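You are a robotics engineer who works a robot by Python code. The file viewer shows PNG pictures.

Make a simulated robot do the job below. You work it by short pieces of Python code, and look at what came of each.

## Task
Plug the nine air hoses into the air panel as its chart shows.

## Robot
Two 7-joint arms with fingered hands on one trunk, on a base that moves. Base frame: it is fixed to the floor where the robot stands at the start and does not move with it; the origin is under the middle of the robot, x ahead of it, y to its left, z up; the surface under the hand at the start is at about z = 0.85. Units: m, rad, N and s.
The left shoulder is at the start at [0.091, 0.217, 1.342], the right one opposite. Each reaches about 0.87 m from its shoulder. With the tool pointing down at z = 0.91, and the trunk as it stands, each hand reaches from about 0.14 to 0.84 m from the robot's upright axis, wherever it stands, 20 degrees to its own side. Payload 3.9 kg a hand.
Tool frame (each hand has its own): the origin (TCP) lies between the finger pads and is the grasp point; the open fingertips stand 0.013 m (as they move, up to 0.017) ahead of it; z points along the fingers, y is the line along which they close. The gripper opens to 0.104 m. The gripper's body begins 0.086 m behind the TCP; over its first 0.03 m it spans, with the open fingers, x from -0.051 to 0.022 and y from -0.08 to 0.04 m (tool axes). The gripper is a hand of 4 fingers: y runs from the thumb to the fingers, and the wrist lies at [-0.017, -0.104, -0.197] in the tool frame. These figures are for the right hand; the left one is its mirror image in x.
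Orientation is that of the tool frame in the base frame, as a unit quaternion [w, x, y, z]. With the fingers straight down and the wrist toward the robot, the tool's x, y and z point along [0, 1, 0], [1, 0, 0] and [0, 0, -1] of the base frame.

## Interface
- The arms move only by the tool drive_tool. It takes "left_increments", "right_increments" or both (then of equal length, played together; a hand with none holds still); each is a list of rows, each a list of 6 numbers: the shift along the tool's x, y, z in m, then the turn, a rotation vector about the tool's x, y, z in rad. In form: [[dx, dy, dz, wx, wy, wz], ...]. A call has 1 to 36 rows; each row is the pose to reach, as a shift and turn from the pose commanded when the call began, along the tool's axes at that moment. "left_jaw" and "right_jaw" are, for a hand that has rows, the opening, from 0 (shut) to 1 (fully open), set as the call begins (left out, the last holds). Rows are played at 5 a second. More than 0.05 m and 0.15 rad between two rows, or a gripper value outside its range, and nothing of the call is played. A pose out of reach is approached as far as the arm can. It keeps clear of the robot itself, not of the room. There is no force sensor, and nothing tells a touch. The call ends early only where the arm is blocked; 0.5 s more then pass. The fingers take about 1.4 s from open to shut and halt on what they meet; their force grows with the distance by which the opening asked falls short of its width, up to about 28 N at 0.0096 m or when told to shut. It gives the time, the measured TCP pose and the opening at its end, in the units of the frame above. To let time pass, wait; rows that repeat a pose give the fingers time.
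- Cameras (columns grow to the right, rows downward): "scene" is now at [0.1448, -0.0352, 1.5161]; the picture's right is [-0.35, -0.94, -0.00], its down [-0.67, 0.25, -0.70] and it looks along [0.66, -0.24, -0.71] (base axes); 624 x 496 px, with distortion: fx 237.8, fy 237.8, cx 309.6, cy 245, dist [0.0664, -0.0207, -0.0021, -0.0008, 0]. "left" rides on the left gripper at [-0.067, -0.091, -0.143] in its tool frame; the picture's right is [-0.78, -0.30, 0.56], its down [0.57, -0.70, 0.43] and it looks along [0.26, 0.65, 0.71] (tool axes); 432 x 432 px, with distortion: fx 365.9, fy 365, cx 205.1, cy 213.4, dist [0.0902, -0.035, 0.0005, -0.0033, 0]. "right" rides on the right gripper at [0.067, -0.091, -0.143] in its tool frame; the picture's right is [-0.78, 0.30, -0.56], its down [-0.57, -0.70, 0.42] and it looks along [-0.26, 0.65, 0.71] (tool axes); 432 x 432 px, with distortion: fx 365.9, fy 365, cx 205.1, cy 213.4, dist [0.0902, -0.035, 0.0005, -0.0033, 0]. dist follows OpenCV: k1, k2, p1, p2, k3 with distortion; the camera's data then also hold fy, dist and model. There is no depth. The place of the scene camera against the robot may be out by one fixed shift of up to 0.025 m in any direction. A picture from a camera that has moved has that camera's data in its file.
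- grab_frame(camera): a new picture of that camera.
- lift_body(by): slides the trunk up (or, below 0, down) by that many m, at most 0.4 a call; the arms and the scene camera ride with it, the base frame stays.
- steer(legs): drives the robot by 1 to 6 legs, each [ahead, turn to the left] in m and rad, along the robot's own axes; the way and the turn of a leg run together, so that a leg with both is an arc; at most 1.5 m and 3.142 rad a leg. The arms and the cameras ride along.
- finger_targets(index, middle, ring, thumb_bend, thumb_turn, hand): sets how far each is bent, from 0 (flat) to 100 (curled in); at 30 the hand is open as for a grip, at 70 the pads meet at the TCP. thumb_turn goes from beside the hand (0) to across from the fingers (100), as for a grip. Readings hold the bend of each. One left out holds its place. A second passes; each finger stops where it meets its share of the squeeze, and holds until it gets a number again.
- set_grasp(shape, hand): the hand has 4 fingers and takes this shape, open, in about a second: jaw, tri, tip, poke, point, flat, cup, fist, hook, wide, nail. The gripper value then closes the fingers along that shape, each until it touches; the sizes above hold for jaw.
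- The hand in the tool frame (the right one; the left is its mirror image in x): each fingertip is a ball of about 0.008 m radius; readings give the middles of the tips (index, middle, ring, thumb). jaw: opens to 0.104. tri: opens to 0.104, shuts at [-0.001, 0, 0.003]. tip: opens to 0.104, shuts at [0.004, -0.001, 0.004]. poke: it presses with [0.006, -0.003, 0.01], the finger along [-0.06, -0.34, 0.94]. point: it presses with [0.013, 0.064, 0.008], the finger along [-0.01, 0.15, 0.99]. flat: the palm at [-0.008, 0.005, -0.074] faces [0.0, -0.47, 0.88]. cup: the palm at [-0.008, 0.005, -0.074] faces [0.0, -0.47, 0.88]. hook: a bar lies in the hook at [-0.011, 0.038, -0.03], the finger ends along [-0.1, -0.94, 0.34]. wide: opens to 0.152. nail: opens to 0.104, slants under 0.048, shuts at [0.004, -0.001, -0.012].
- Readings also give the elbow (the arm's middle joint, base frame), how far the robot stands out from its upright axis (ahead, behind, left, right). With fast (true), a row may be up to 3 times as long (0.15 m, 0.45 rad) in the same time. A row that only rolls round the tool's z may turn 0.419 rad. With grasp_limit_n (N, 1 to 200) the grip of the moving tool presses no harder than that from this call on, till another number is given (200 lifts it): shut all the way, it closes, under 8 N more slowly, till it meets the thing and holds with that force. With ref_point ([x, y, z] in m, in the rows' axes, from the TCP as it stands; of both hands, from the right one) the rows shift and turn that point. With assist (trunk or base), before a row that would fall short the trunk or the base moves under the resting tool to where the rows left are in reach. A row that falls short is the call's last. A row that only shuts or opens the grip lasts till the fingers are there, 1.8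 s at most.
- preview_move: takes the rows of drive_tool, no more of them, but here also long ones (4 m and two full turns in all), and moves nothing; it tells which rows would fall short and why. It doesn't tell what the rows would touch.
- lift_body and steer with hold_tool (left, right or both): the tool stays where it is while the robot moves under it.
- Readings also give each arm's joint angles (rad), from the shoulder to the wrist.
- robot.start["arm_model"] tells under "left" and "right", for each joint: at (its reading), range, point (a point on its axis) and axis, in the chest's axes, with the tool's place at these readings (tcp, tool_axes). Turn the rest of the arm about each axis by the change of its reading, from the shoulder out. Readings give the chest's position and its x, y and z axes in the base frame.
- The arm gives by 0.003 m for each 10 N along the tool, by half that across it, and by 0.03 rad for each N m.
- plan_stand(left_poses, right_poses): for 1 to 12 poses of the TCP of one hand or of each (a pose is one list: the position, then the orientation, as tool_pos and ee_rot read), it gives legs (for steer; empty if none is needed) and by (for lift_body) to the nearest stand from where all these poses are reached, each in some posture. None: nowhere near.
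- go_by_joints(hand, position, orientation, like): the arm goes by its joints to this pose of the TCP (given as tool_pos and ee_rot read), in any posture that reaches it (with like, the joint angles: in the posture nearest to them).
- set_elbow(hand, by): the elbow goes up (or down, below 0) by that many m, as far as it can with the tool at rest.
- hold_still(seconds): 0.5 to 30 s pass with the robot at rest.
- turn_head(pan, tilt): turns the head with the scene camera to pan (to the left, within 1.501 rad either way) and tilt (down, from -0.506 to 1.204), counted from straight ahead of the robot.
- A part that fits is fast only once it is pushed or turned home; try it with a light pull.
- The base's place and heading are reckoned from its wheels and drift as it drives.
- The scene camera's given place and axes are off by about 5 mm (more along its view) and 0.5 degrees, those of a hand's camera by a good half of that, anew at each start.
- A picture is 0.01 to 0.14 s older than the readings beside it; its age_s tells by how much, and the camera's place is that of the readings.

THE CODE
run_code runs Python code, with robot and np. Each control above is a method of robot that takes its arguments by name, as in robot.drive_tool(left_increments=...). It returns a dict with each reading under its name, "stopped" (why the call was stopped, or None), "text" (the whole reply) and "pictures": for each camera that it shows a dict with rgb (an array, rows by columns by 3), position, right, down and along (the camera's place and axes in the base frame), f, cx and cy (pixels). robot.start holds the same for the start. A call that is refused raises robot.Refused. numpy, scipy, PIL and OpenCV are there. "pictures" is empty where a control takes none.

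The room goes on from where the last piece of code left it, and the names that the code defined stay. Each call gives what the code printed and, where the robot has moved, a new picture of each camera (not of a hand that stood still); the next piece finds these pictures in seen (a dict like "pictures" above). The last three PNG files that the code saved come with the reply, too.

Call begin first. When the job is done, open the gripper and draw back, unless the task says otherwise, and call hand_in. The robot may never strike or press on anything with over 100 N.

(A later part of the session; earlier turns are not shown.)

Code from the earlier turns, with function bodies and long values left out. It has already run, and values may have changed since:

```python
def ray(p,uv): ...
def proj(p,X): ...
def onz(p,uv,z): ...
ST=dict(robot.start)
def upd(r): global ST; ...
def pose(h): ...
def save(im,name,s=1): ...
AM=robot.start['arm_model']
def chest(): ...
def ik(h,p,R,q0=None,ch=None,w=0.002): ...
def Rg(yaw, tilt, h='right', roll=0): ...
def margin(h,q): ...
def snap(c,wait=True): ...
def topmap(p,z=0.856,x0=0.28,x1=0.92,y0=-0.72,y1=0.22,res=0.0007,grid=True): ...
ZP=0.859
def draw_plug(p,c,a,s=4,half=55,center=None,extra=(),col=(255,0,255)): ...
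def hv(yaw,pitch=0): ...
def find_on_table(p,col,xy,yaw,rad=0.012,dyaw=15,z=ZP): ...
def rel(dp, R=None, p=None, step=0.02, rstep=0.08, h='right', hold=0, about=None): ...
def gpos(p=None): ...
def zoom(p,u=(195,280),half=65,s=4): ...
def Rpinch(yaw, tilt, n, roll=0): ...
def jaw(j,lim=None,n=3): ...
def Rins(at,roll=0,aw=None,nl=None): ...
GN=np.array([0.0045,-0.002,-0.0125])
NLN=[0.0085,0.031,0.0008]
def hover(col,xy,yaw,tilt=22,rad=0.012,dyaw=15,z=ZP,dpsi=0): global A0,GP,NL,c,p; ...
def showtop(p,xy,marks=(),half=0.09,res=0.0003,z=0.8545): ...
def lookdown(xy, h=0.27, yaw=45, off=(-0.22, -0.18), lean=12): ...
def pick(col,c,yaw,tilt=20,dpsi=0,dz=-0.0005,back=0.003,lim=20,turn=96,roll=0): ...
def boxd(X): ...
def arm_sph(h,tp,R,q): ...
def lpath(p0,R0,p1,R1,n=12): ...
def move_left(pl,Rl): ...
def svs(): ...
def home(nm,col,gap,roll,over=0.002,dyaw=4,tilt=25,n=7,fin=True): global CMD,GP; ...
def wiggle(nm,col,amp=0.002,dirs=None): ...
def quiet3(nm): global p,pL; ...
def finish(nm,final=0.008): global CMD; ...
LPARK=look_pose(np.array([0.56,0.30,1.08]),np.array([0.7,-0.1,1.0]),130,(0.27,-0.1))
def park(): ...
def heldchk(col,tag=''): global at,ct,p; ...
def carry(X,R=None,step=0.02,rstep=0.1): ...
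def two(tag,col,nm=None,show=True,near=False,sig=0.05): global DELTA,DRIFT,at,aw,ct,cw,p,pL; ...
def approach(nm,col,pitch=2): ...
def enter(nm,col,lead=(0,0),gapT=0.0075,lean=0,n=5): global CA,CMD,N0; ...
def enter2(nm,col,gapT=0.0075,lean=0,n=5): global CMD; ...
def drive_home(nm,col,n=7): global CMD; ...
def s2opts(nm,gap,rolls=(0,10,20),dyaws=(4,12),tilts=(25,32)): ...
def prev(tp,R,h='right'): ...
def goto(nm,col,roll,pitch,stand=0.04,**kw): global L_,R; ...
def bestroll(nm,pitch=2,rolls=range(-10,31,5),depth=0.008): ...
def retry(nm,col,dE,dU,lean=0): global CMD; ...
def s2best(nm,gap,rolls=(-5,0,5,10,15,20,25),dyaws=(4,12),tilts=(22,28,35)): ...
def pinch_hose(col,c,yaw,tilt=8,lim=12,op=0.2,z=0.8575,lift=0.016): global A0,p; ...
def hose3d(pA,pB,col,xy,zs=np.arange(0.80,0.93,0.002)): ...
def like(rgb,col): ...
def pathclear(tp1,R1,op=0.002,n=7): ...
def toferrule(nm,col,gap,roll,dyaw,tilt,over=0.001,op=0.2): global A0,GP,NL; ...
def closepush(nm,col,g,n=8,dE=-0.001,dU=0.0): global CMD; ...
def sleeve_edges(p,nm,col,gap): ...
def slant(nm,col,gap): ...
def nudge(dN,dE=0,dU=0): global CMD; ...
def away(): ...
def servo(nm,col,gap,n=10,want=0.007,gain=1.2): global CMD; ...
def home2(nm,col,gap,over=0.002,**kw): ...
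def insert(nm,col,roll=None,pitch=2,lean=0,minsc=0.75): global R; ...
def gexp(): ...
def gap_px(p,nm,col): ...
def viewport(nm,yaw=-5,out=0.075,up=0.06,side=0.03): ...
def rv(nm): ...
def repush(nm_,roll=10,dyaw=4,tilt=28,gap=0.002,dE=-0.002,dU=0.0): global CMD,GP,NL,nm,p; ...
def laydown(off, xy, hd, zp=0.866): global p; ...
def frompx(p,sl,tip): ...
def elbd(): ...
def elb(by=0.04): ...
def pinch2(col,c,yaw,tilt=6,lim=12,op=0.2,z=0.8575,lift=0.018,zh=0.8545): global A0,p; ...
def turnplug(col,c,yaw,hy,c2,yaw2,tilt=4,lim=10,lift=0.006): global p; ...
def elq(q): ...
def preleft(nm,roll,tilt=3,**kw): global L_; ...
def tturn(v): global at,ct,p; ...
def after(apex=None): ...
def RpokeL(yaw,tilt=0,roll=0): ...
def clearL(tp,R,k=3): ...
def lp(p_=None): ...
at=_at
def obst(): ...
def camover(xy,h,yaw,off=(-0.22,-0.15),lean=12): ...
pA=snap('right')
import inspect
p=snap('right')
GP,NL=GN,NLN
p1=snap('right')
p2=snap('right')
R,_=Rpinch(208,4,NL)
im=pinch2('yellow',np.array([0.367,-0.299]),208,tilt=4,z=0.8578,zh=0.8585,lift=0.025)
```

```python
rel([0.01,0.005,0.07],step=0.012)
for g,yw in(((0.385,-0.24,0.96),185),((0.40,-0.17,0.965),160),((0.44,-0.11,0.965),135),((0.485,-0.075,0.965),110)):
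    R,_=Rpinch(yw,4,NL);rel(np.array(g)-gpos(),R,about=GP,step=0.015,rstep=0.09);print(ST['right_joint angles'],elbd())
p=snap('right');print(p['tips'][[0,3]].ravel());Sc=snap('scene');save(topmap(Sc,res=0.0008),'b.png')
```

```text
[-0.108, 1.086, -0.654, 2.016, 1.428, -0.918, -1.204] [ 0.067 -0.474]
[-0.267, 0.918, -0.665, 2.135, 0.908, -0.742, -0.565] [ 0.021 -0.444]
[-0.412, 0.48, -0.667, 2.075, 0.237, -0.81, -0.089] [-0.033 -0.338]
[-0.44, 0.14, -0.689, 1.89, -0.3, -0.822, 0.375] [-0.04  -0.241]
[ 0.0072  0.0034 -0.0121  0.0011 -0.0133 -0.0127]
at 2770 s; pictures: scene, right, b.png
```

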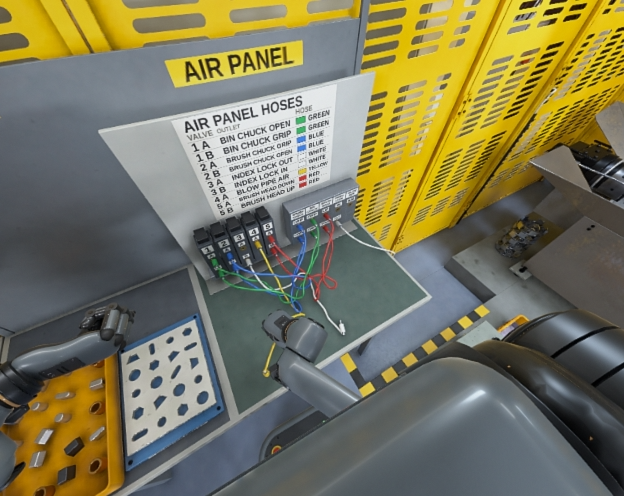

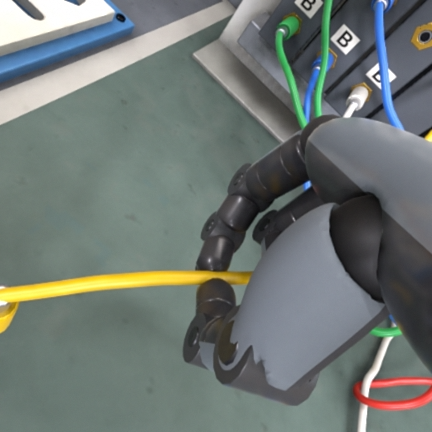

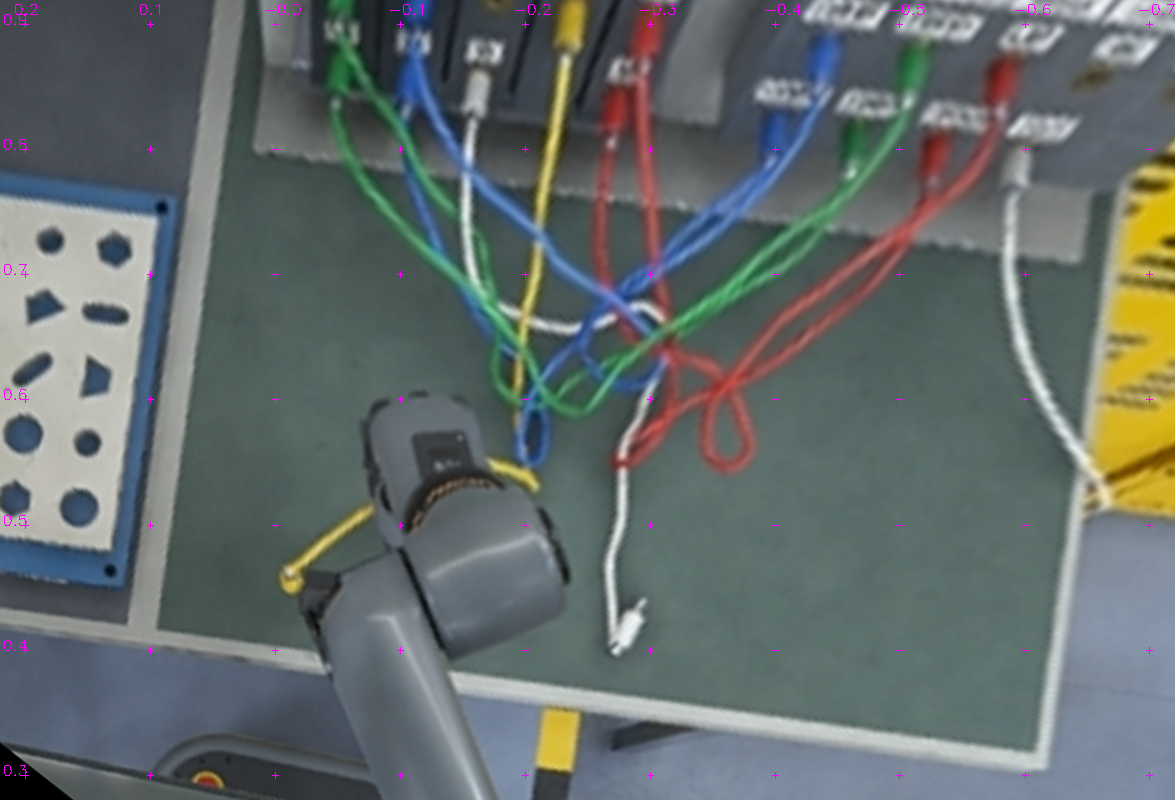

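```python
upd(robot.set_elbow(hand='right',by=0.08));print(elbd(),ST['right_joint angles'])
R,_=Rpinch(85,4,NL);rel(np.array([0.49,-0.085,0.955])-gpos(),R,about=GP,step=0.015,rstep=0.09);print(ST['right_joint angles'],elbd())
robot.hold_still(seconds=1.0)
p=snap('right'); Sc=snap('scene'); save(np.hstack([p['rgb'],zoom(Sc,(280,340),54,4)]),'a.png')
```

```text
[ 0.182 -0.414] [0.412, 0.838, -1.543, 1.936, -0.278, -0.93, 1.602]
[0.281, 0.688, -1.443, 1.861, -0.325, -1.239, 1.84] [ 0.155 -0.384]
at 2776 s; pictures: scene, right, a.png
```

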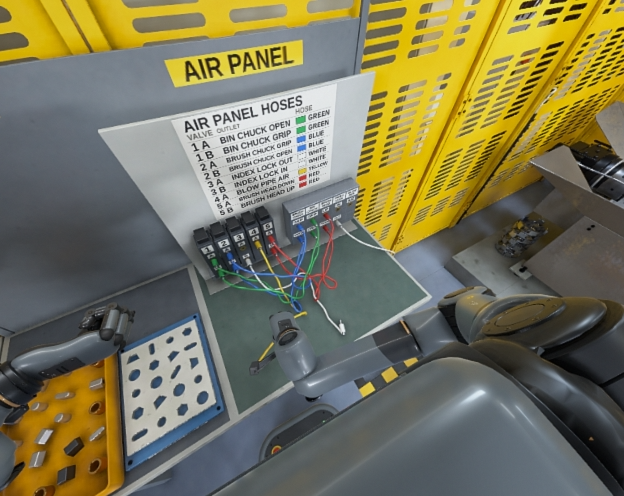

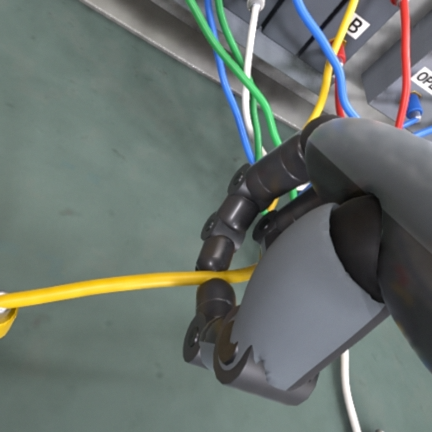

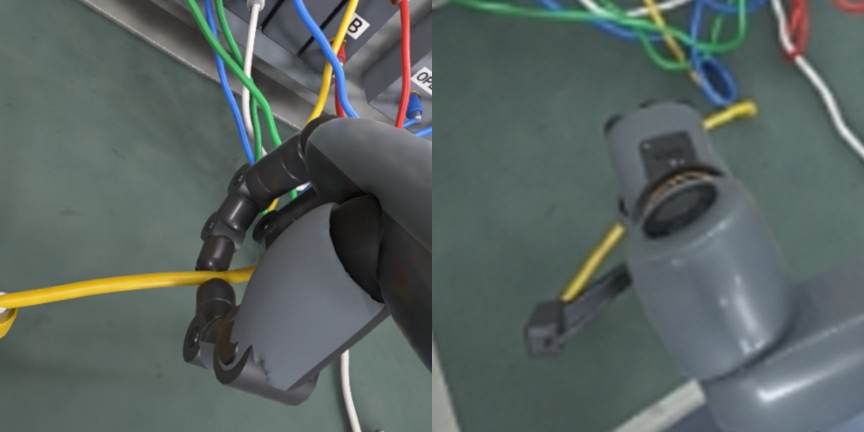

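```python
g=gpos(p);d=ray(p,np.array([-3.,300]))
for s in np.arange(0.13,0.2,0.01):
    X=p['position']+d*s;print(X.round(3),round(np.linalg.norm(X-g),3),proj(Sc,X).round(1))
print(g,proj(Sc,g))
```

```text
[ 0.463 -0.005  0.96 ] 0.084 [256.5 364.2]
[ 0.466 -0.005  0.951] 0.083 [256.6 364. ]
[ 0.469 -0.005  0.941] 0.083 [256.7 363.9]
[ 0.472 -0.005  0.932] 0.084 [256.8 363.7]
[ 0.475 -0.005  0.922] 0.087 [256.9 363.6]
[ 0.478 -0.005  0.913] 0.09 [257.  363.4]
[ 0.481 -0.006  0.903] 0.094 [257.1 363.3]
[ 0.484 -0.006  0.894] 0.1 [257.1 363.2]
[ 0.489  -0.0844  0.9546] [277.1279 337.6104]
at 2776 s; pictures: none, as the robot has not moved
```

```python
im=laydown(np.array([-0.021,0.08,-0.008]),(0.475,0.04),92,zp=0.864)
print(gpos(),elbd());jaw(0.26,200);rel([0,0,0.03],step=0.01);p=snap('right');save(np.hstack([im,p['rgb']]),'a.png')
rel([0,0,0.08]);p=snap('right')
```

```text
[ 0.4978 -0.1033  0.8642] [ 0.157 -0.355]
at 2792 s; pictures: scene, right, a.png
```

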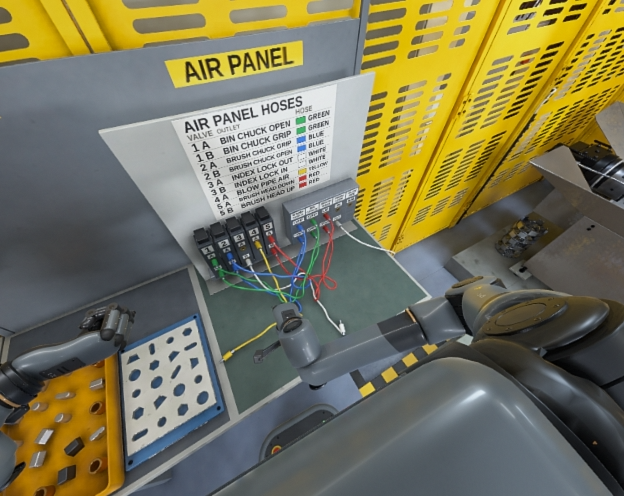

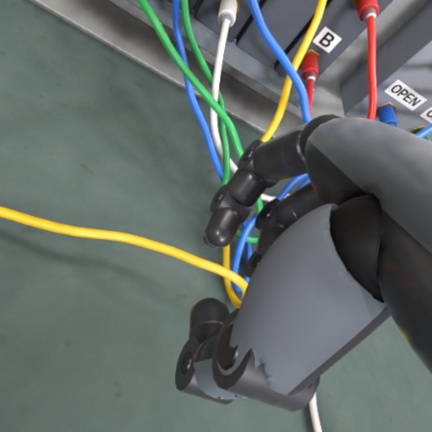

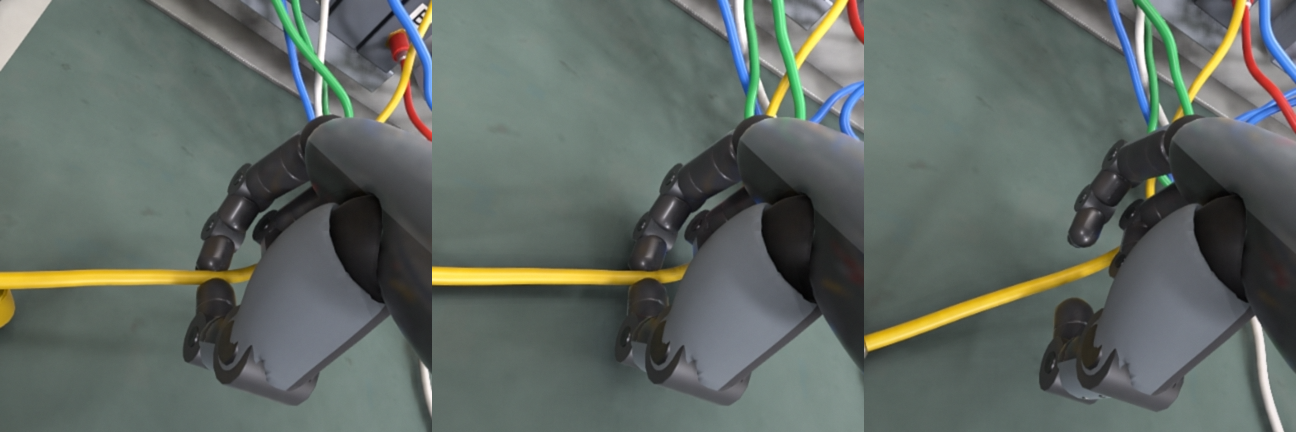

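```python
R=Rg(45,8,roll=20);rel(np.array([0.45,-0.2,1.03])-gpos(),R,about=GP,step=0.03);print(elbd(),ST['right_joint angles'])
p=lookdown((0.42,-0.275),h=0.27,yaw=20);print(elbd(),ST['right_joint angles'])
save(showtop(p,(0.44,-0.275),half=0.1),'a.png');Sc=snap('scene');save(topmap(Sc,res=0.0008),'b.png')
```

```text
[ 0.117 -0.474] [0.157, 1.143, -1.121, 2.307, 0.246, -1.262, 1.967]
[ 0.027 -0.48 ] [-0.246, 1.178, -1.159, 2.251, -0.152, -1.194, 2.48]
at 2798 s; pictures: scene, right, a.png, b.png
```

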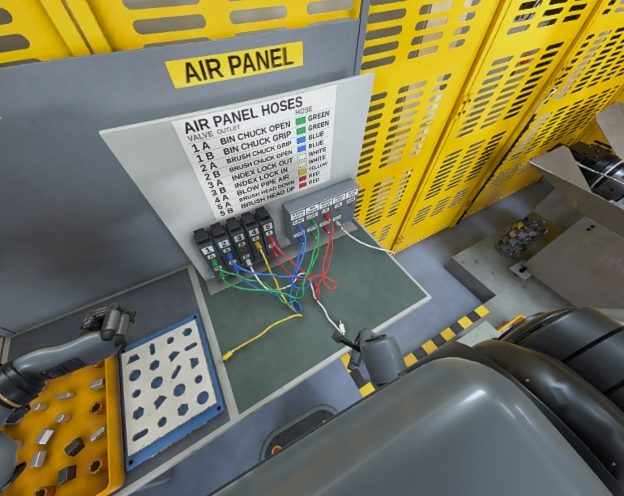

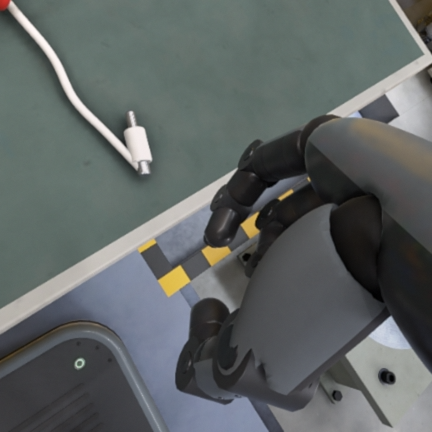

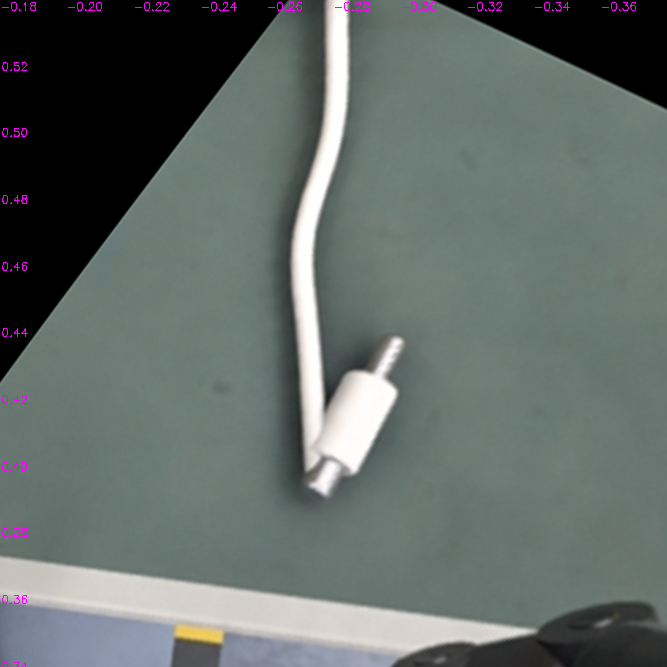

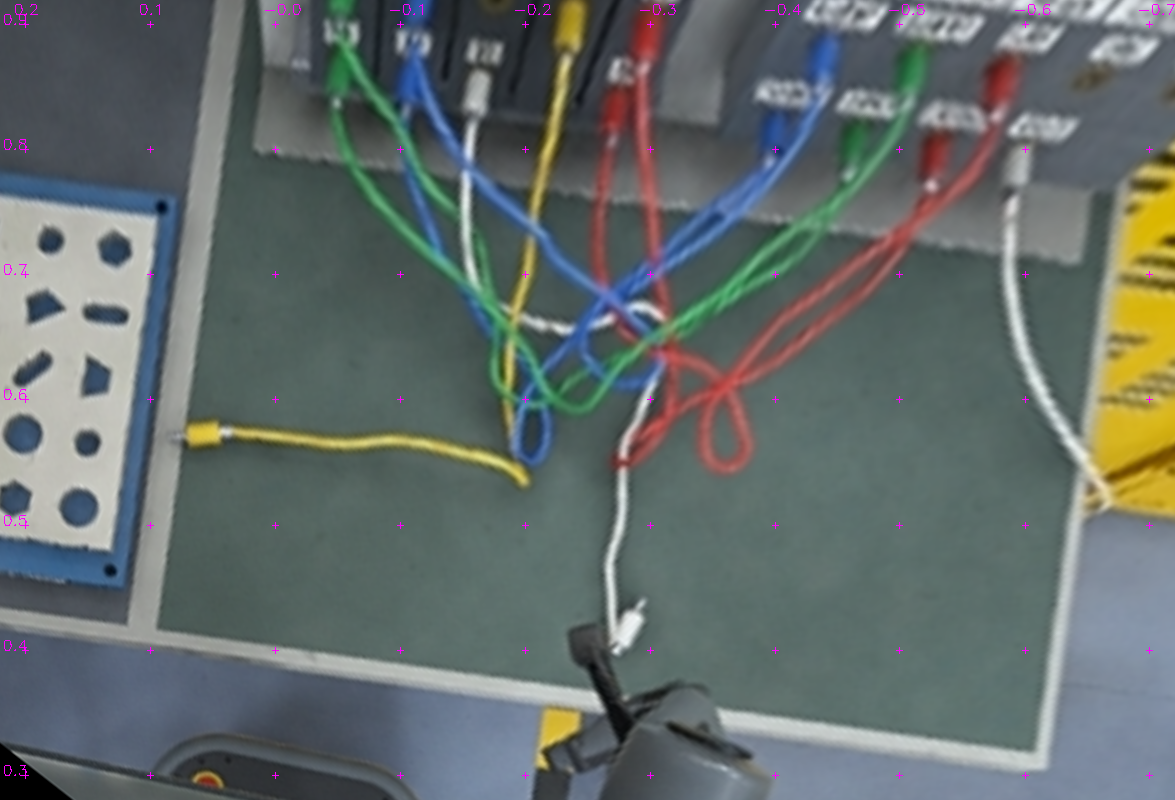

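```python
q0=np.array(ST['right_joint angles'])
for g,yw in(((0.462,-0.265,0.858),0),((0.462,-0.265,0.858),12),((0.47,-0.33,0.93),40),((0.50,-0.42,0.92),70),((0.49,-0.39,0.865),70),((0.5,-0.47,0.86),-30)):
    R,_=Rpinch(yw,4,NL);q,e=ik('right',np.array(g)-R@GP,R,q0=q0);print(yw,np.round(q,2),round(e,4),round(margin('right',q),2))
print(onz(p,np.array([145.,172]),0.858),onz(p,np.array([131.,111]),0.858))
save(zoom(p,(135,145),50,6),'a.png')
```

```text
0 [-0.13  0.05 -0.5   1.26 -0.61 -1.46  2.29] 0.0 0.45
12 [-0.18  0.12 -0.55  1.32 -0.63 -1.36  2.17] 0.0 0.52
40 [-0.33  0.4  -0.48  1.72 -0.49 -1.14  1.66] 0.0 0.8
70 [-0.19  0.81 -0.55  1.58 -0.09 -0.63  1.34] 0.0 0.93
70 [-0.2   0.61 -0.52  1.4  -0.28 -0.54  1.35] 0.0 0.95
-30 [ 0.36  0.08  0.17  0.67 -0.57 -1.36  2.32] 0.0 0.48
[ 0.393  -0.2695  0.858 ] [ 0.4369 -0.2934  0.858 ]
at 2798 s; pictures: a.png
```

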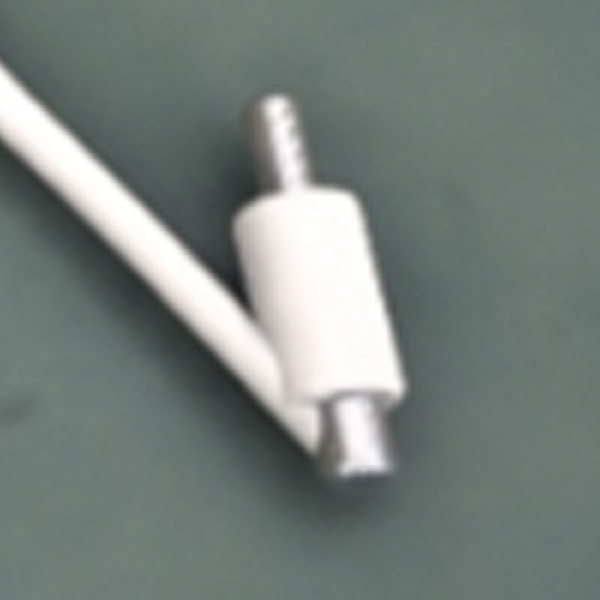

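```python
print(LPARK[0],pose('left')[0],chest()[0],gpos())
ch=chest();ch2=(ch[0]-[0,0,0.125],ch[1])
for g,yw in(((0.462,-0.265,0.858),0),((0.462,-0.265,0.858),12),((0.47,-0.33,0.93),40),((0.50,-0.42,0.92),70),((0.49,-0.39,0.865),70),((0.5,-0.47,0.86),-30)):
    R,_=Rpinch(yw,4,NL);q,e=ik('right',np.array(g)-R@GP,R,q0=q0,ch=ch2);print(yw,np.round(q,2),round(e,4),round(margin('right',q),2))
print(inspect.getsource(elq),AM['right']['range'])
```

```text
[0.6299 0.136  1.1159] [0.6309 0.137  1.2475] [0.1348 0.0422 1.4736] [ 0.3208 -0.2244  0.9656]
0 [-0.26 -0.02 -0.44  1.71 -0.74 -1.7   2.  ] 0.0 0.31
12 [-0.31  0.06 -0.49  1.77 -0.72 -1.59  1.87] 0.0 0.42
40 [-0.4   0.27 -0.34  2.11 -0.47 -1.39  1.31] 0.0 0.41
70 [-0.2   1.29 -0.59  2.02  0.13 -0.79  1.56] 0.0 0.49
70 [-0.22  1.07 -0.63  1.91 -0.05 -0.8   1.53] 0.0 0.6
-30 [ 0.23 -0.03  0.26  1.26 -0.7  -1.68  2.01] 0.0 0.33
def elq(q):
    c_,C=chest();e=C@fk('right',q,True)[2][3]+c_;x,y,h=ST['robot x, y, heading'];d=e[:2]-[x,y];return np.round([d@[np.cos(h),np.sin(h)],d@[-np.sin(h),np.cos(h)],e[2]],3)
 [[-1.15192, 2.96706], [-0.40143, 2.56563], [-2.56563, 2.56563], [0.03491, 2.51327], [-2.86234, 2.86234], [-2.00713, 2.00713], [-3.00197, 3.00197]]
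at 2798 s; pictures: none, as the robot has not moved
```

```python
R,_=Rpinch(8,4,NL);jaw(0.2,200,n=1);rel(np.array([0.455,-0.265,0.92])-gpos(),R,about=GP,step=0.025);print(elbd(),ST['right_joint angles'])
if elbd()[1]>-0.33: upd(robot.set_elbow(hand='right',by=0.03));print(elbd(),ST['right_joint angles'])
rel(np.array([0.459,-0.265,0.888])-gpos());print(elbd(),ST['right_joint angles'])
im=pinch2('white',np.array([0.459,-0.2655]),8,tilt=4,z=0.8575,zh=0.8545,lift=0.02);save(im,'a.png')
```

```text
[ 0.113 -0.377] [0.103, 0.646, -1.098, 1.723, -0.007, -1.721, 2.611]
[ 0.119 -0.362] [0.122, 0.586, -1.121, 1.576, -0.017, -1.635, 2.625]
clear [(201.9, 'cam', '4A'), (203.9, 'cam', '5A')]
hose [ 0.4593 -0.2676  0.8545] 171.7019410130482 [ 0.0003 -0.0021 -0.003 ]
[0.0005 0.0016 0.0007]
0.0001 [ 0.0072  0.0021 -0.0116  0.001  -0.0155 -0.0134] [ 0.124 -0.358]
at 2809 s; pictures: scene, right, a.png
```

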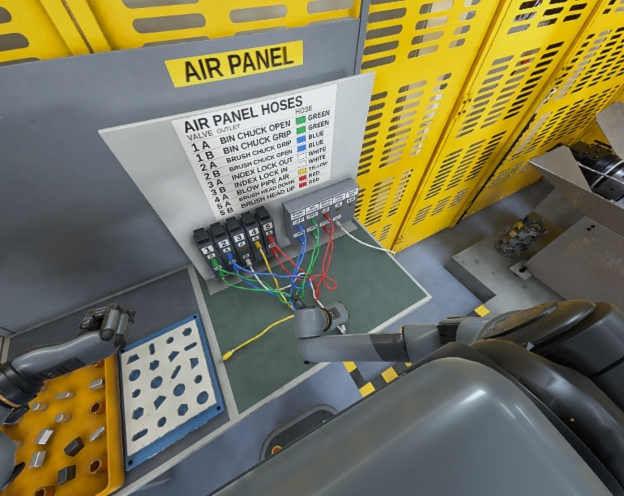

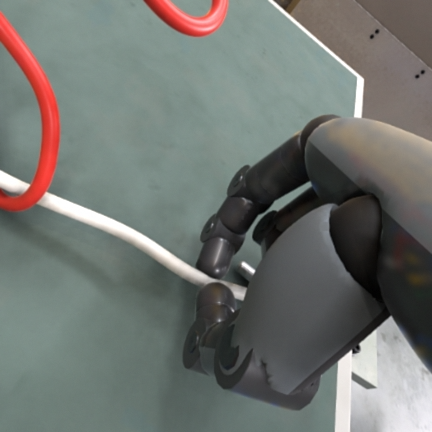

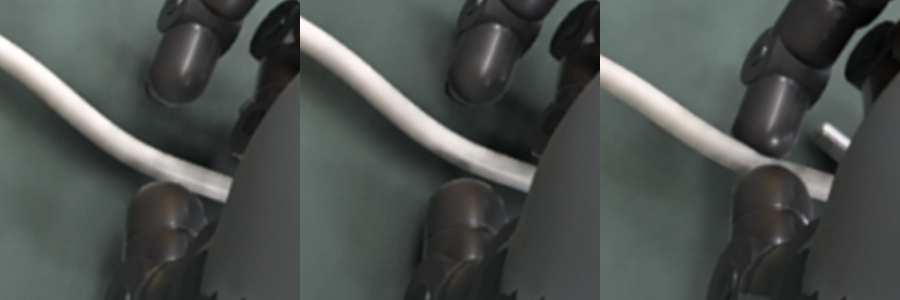

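```python
rel([-0.004,0,0.05],step=0.012);o=[]
for g,yw in(((0.452,-0.32,0.925),35),((0.452,-0.38,0.925),60),((0.47,-0.42,0.925),78)):
    R,_=Rpinch(yw,4,NL);rel(np.array(g)-gpos(),R,about=GP,step=0.012,rstep=0.09);p=snap('right');o.append(p['rgb']);print(ST['right_joint angles'],elbd(),p['tips'][[0,3]].ravel())
save(np.hstack(o),'a.png');Sc=snap('scene');save(topmap(Sc,res=0.0008),'b.png')
```

```text
[0.087, 0.955, -1.18, 1.834, -0.12, -1.351, 2.37] [ 0.105 -0.444] [ 0.0072  0.0021 -0.0116  0.001  -0.0155 -0.0134]
[0.091, 1.21, -1.222, 1.78, -0.271, -0.855, 2.231] [ 0.097 -0.485] [ 0.0072  0.0021 -0.0116  0.001  -0.0155 -0.0134]
[0.148, 1.281, -1.23, 1.611, -0.417, -0.471, 2.161] [ 0.107 -0.492] [ 0.0072  0.0021 -0.0116  0.001  -0.0155 -0.0134]
at 2820 s; pictures: scene, right, a.png, b.png
```

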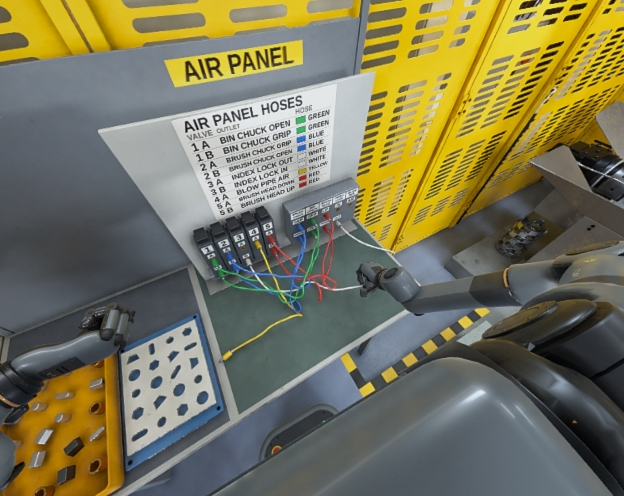

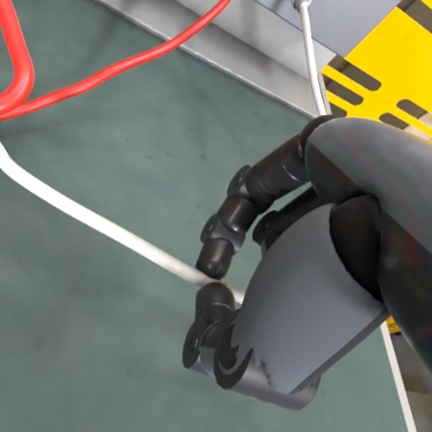

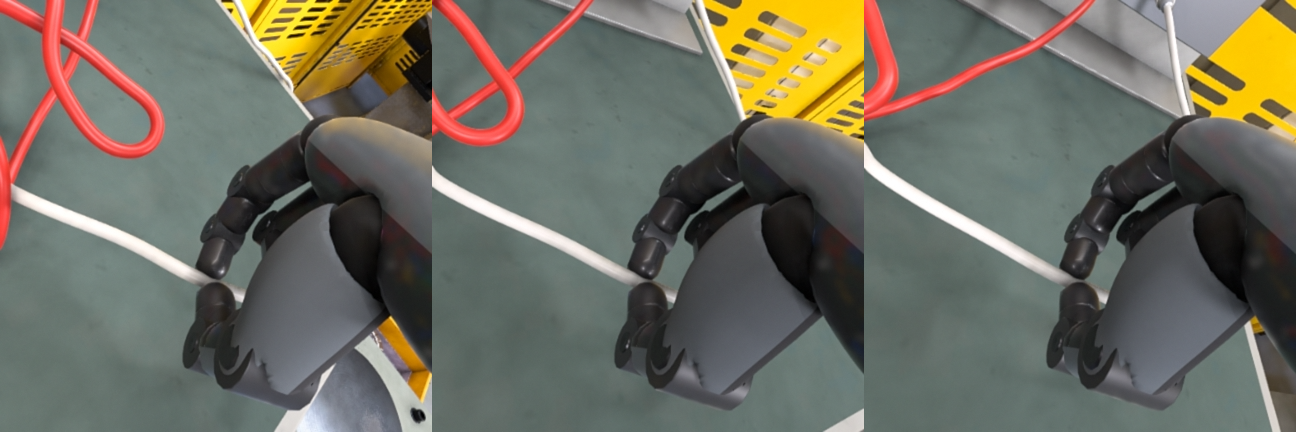

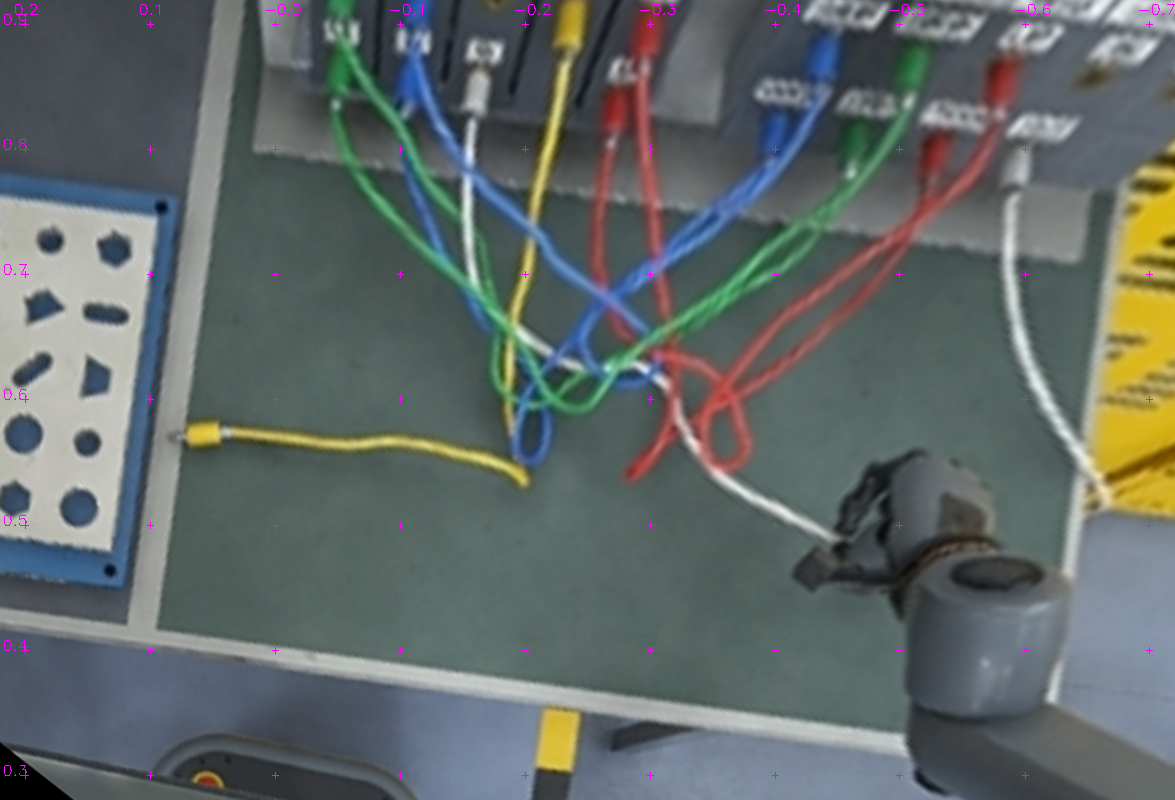

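```python
im=laydown(np.array([-0.028,-0.06,-0.004]),(0.497,-0.515),-38,zp=0.862)
print(gpos(),elbd());jaw(0.22,200);rel([0,0,0.03],step=0.01);p=snap('right');save(np.hstack([im,p['rgb']]),'a.png')
rel([-0.02,0,0.08]);p=lookdown((0.47,-0.48),h=0.27,yaw=35);print(elbd(),ST['right_joint angles'])
save(showtop(p,(0.48,-0.46),half=0.11),'b.png')
```

```text
[ 0.4753 -0.4167  0.8623] [ 0.11  -0.465]
[ 0.081 -0.512] [0.049, 1.625, -1.241, 1.911, 0.185, -0.415, 2.222]
at 2836 s; pictures: scene, right, a.png, b.png
```

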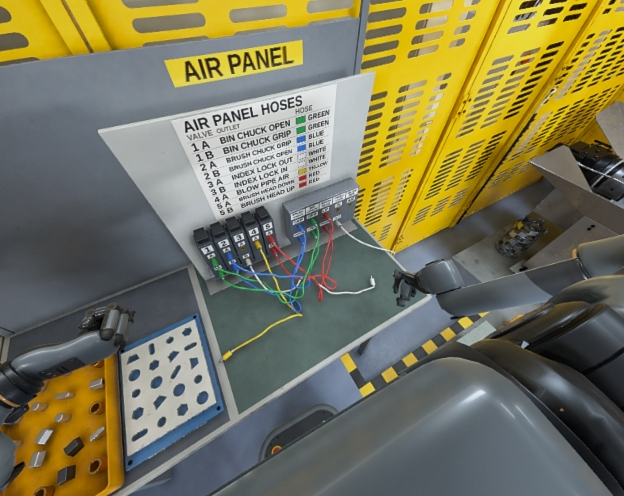

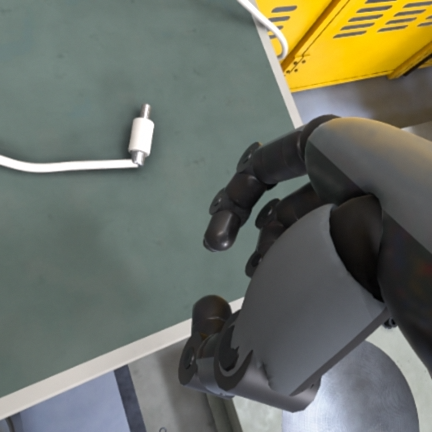

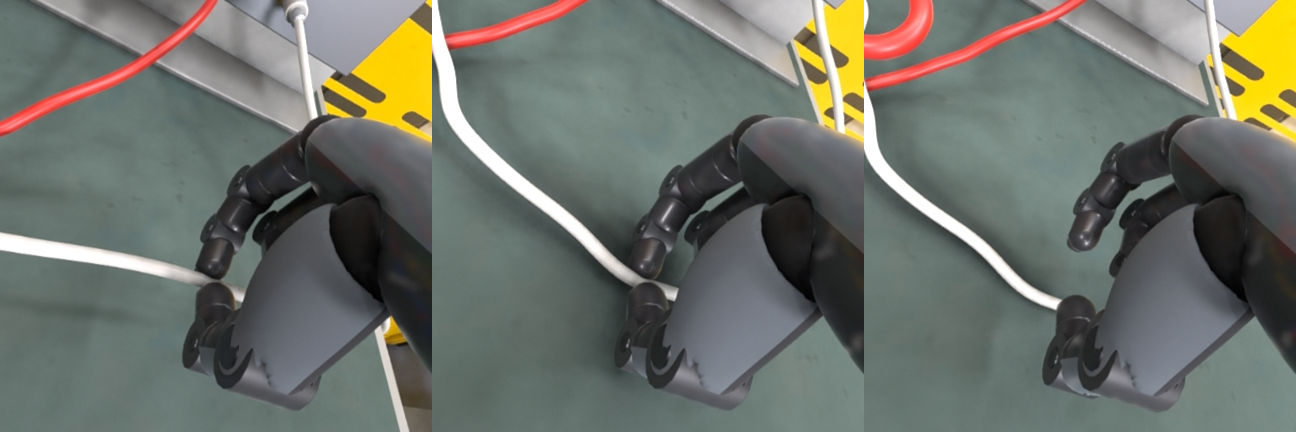

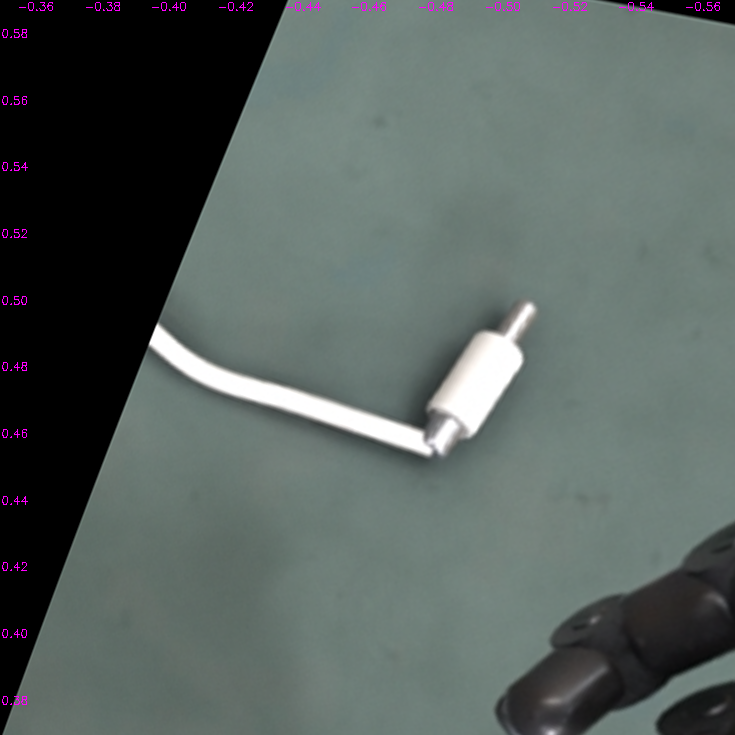

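```python
c,yaw,sc_=find_on_table(p,'white',np.array([0.475,-0.491,ZP]),-34,0.006,8);print(c,yaw,sc_)
rel([0.06,0.0,0.03]);upd(robot.lift_body(by=-0.125,hold_tool='right'));print(chest()[0],elbd(),ST['right_joint angles'],pose('left')[0])
R,_=Rpinch(yaw,20,NL)
for q0 in([0.3,0.3,-0.3,1.3,-0.5,-1.6,2.5],ST['right_joint angles']):
    q,e=ik('right',c-R@GP,R,q0=q0);print(np.round(q,2),e,margin('right',q),elq(q))
```

```text
[ 0.473 -0.491  0.859] -33.4913194644568 0.9045825004577637
[0.1363 0.0424 1.349 ] [ 0.079 -0.502] [0.442, 1.993, -1.302, 2.278, 0.824, -0.545, 1.82] [0.6315 0.1374 1.1236]
[-0.01  0.03  0.13  1.47 -0.63 -1.51  2.26] 7.789571928855186e-06 0.4292906628645211 [ 0.095 -0.237  1.06 ]
[-0.01  0.03  0.13  1.47 -0.63 -1.51  2.26] 7.789532872082227e-06 0.42924920357065344 [ 0.095 -0.237  1.06 ]
at 2840 s; pictures: scene, right, left
```

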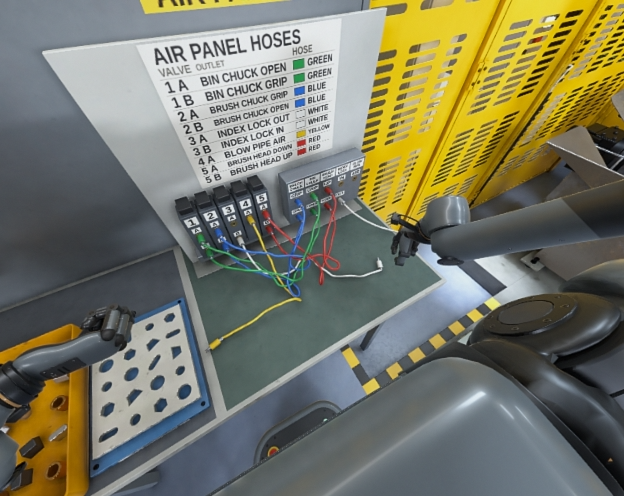

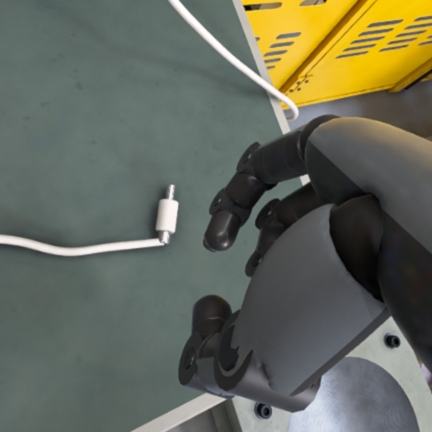

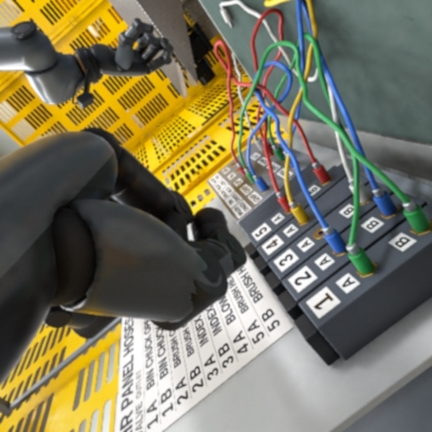

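```python
upd(robot.set_elbow(hand='right',by=-0.2));print(elbd(),ST['right_joint angles'])
jaw(0.26,200,n=1)
c,yaw,sc_=hover('white',c[:2],yaw,20,0.004,6,dpsi=6);print(elbd());save(draw_plug(p,c,hv(yaw)) if False else zoom(p,(170,250),100,3),'a.png')
```

```text
[ 0.072 -0.502] [1.316, 2.012, -2.169, 2.283, 0.81, -0.607, 1.738]
hover [ 0.4719 -0.49    0.859 ] -33.5 0.81 [-0.052, 1.025, -0.63, 1.937, 0.29, -1.703, 2.944]
[ 0.081 -0.464]
at 2848 s; pictures: scene, right, a.png
```

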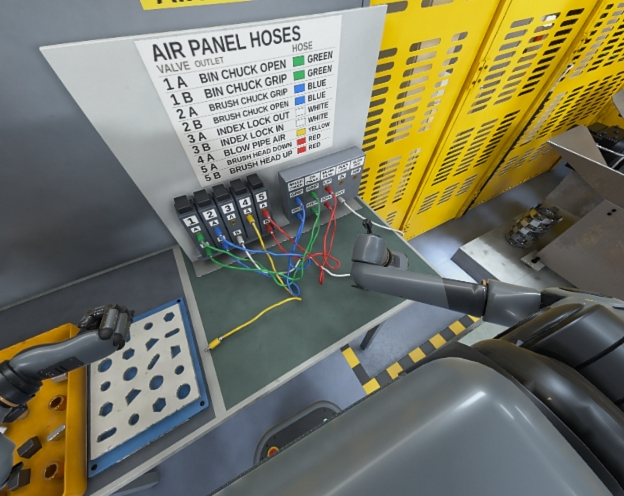

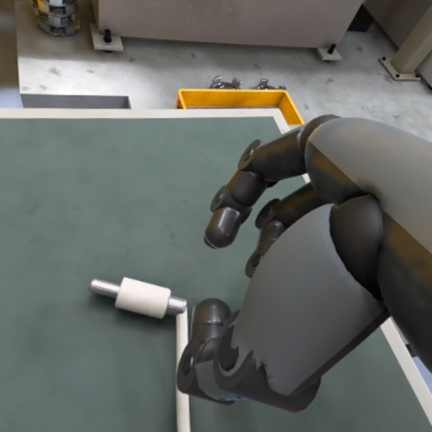

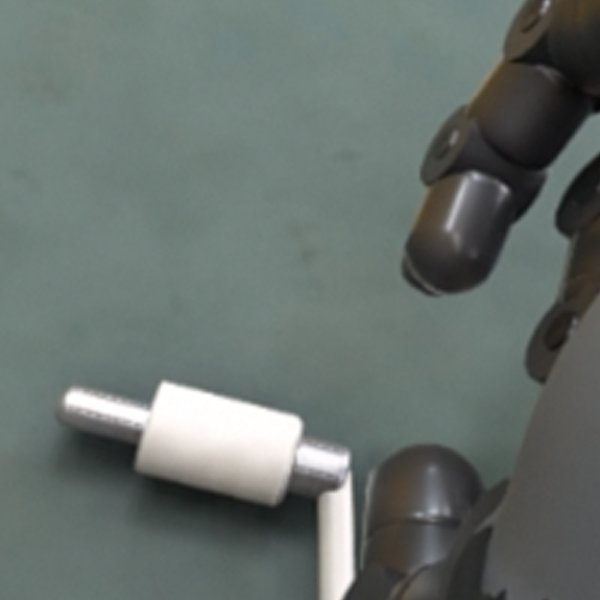

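```python
col='white';upd(robot.set_elbow(hand='right',by=-0.03));print(elbd(),ST['right_joint angles']);p=snap('right')
pick(col,c,yaw,20,6,back=0.003,lim=26,turn=98.6,dz=0.001);print(elbd())
```

```text
[ 0.061 -0.438] [-0.119, 0.885, -0.506, 1.909, 0.166, -1.733, 2.817]
clear [(151.3, 'cam', 'c3t'), (156.8, 'cam', 'c2t')] 0.46
down 0.64 [-0.0039 -0.0011  0.0005] [-0.061, 0.726, -0.487, 1.677, 0.051, -1.632, 2.733]
held 0.62 [ 14.3  -1.2 -10. ] [ 8. 15.] ahead 4.4 up -1.5 gap 26.5 0.0111
[ 0.0086  0.0095 -0.0103  0.0127 -0.0164 -0.0141]
[ 0.076 -0.409]
at 2857 s; pictures: scene, right, a.png
```

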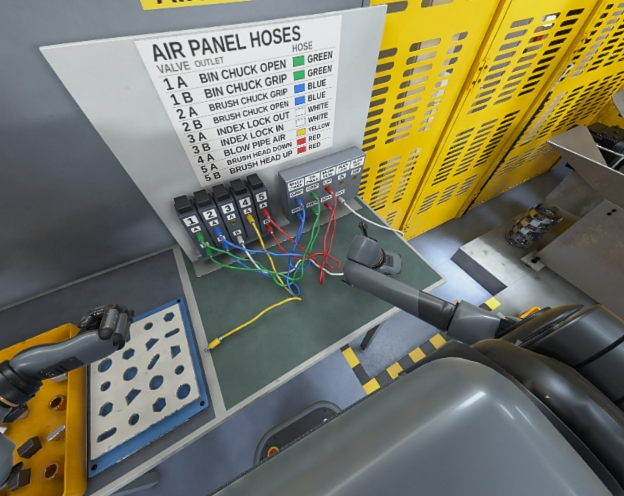

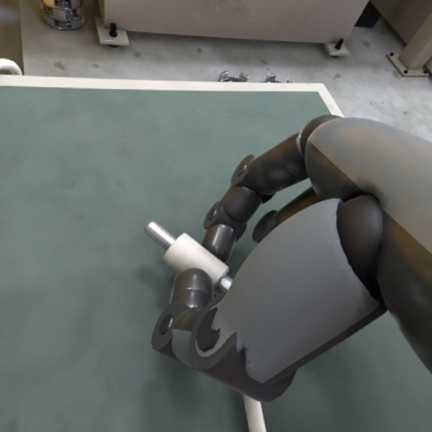

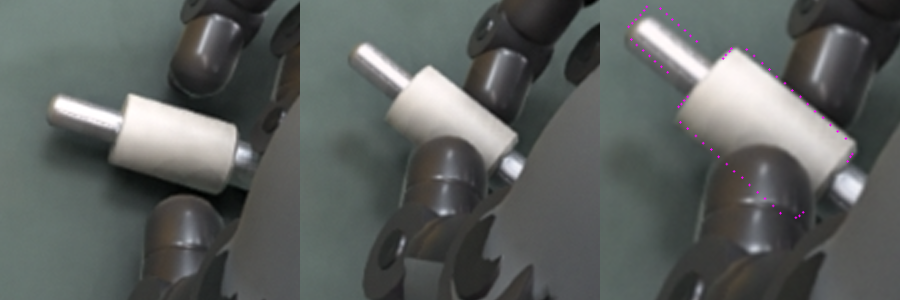

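```python
o=[tturn(99.3)]
R=Rins(at,10,hv(-15,0));carry([0.50,-0.50,0.93],R,step=0.012);o.append(heldchk(col));print(elbd(),ST['right_joint angles'])
R=Rins(at,10,hv(-10,2));carry([0.56,-0.52,1.02],R,step=0.012);o.append(heldchk(col));print(elbd(),ST['right_joint angles'])
save(np.hstack(o),'a.png');Sc=snap('scene');save(zoom(Sc,(300,240),110,4),'b.png')
```

```text
held 0.6 [12.1 -9.2] ahead 2.7 up -2.4 gap 25.1 0.0104 [ 0.0086  0.0095 -0.0103  0.0049 -0.015  -0.0145] [74.0, 100.0, 100.0, 50.0, 99.0]
held  2860.5 0.5 [16.5 -3.8] ahead 3.6 up -3.2 gap 25.1 [ 0.5   -0.498  0.934]
[ 0.084 -0.446] [-0.051, 0.902, -0.346, 1.864, 0.323, -1.641, 2.307]
held  2863.5 0.53 [19.5  1.8] ahead 4.3 up -3.6 gap 25.1 [ 0.558 -0.517  1.023]
[ 0.106 -0.465] [0.033, 0.991, -0.257, 1.918, 0.379, -1.581, 2.152]
at 2864 s; pictures: scene, right, a.png, b.png
```

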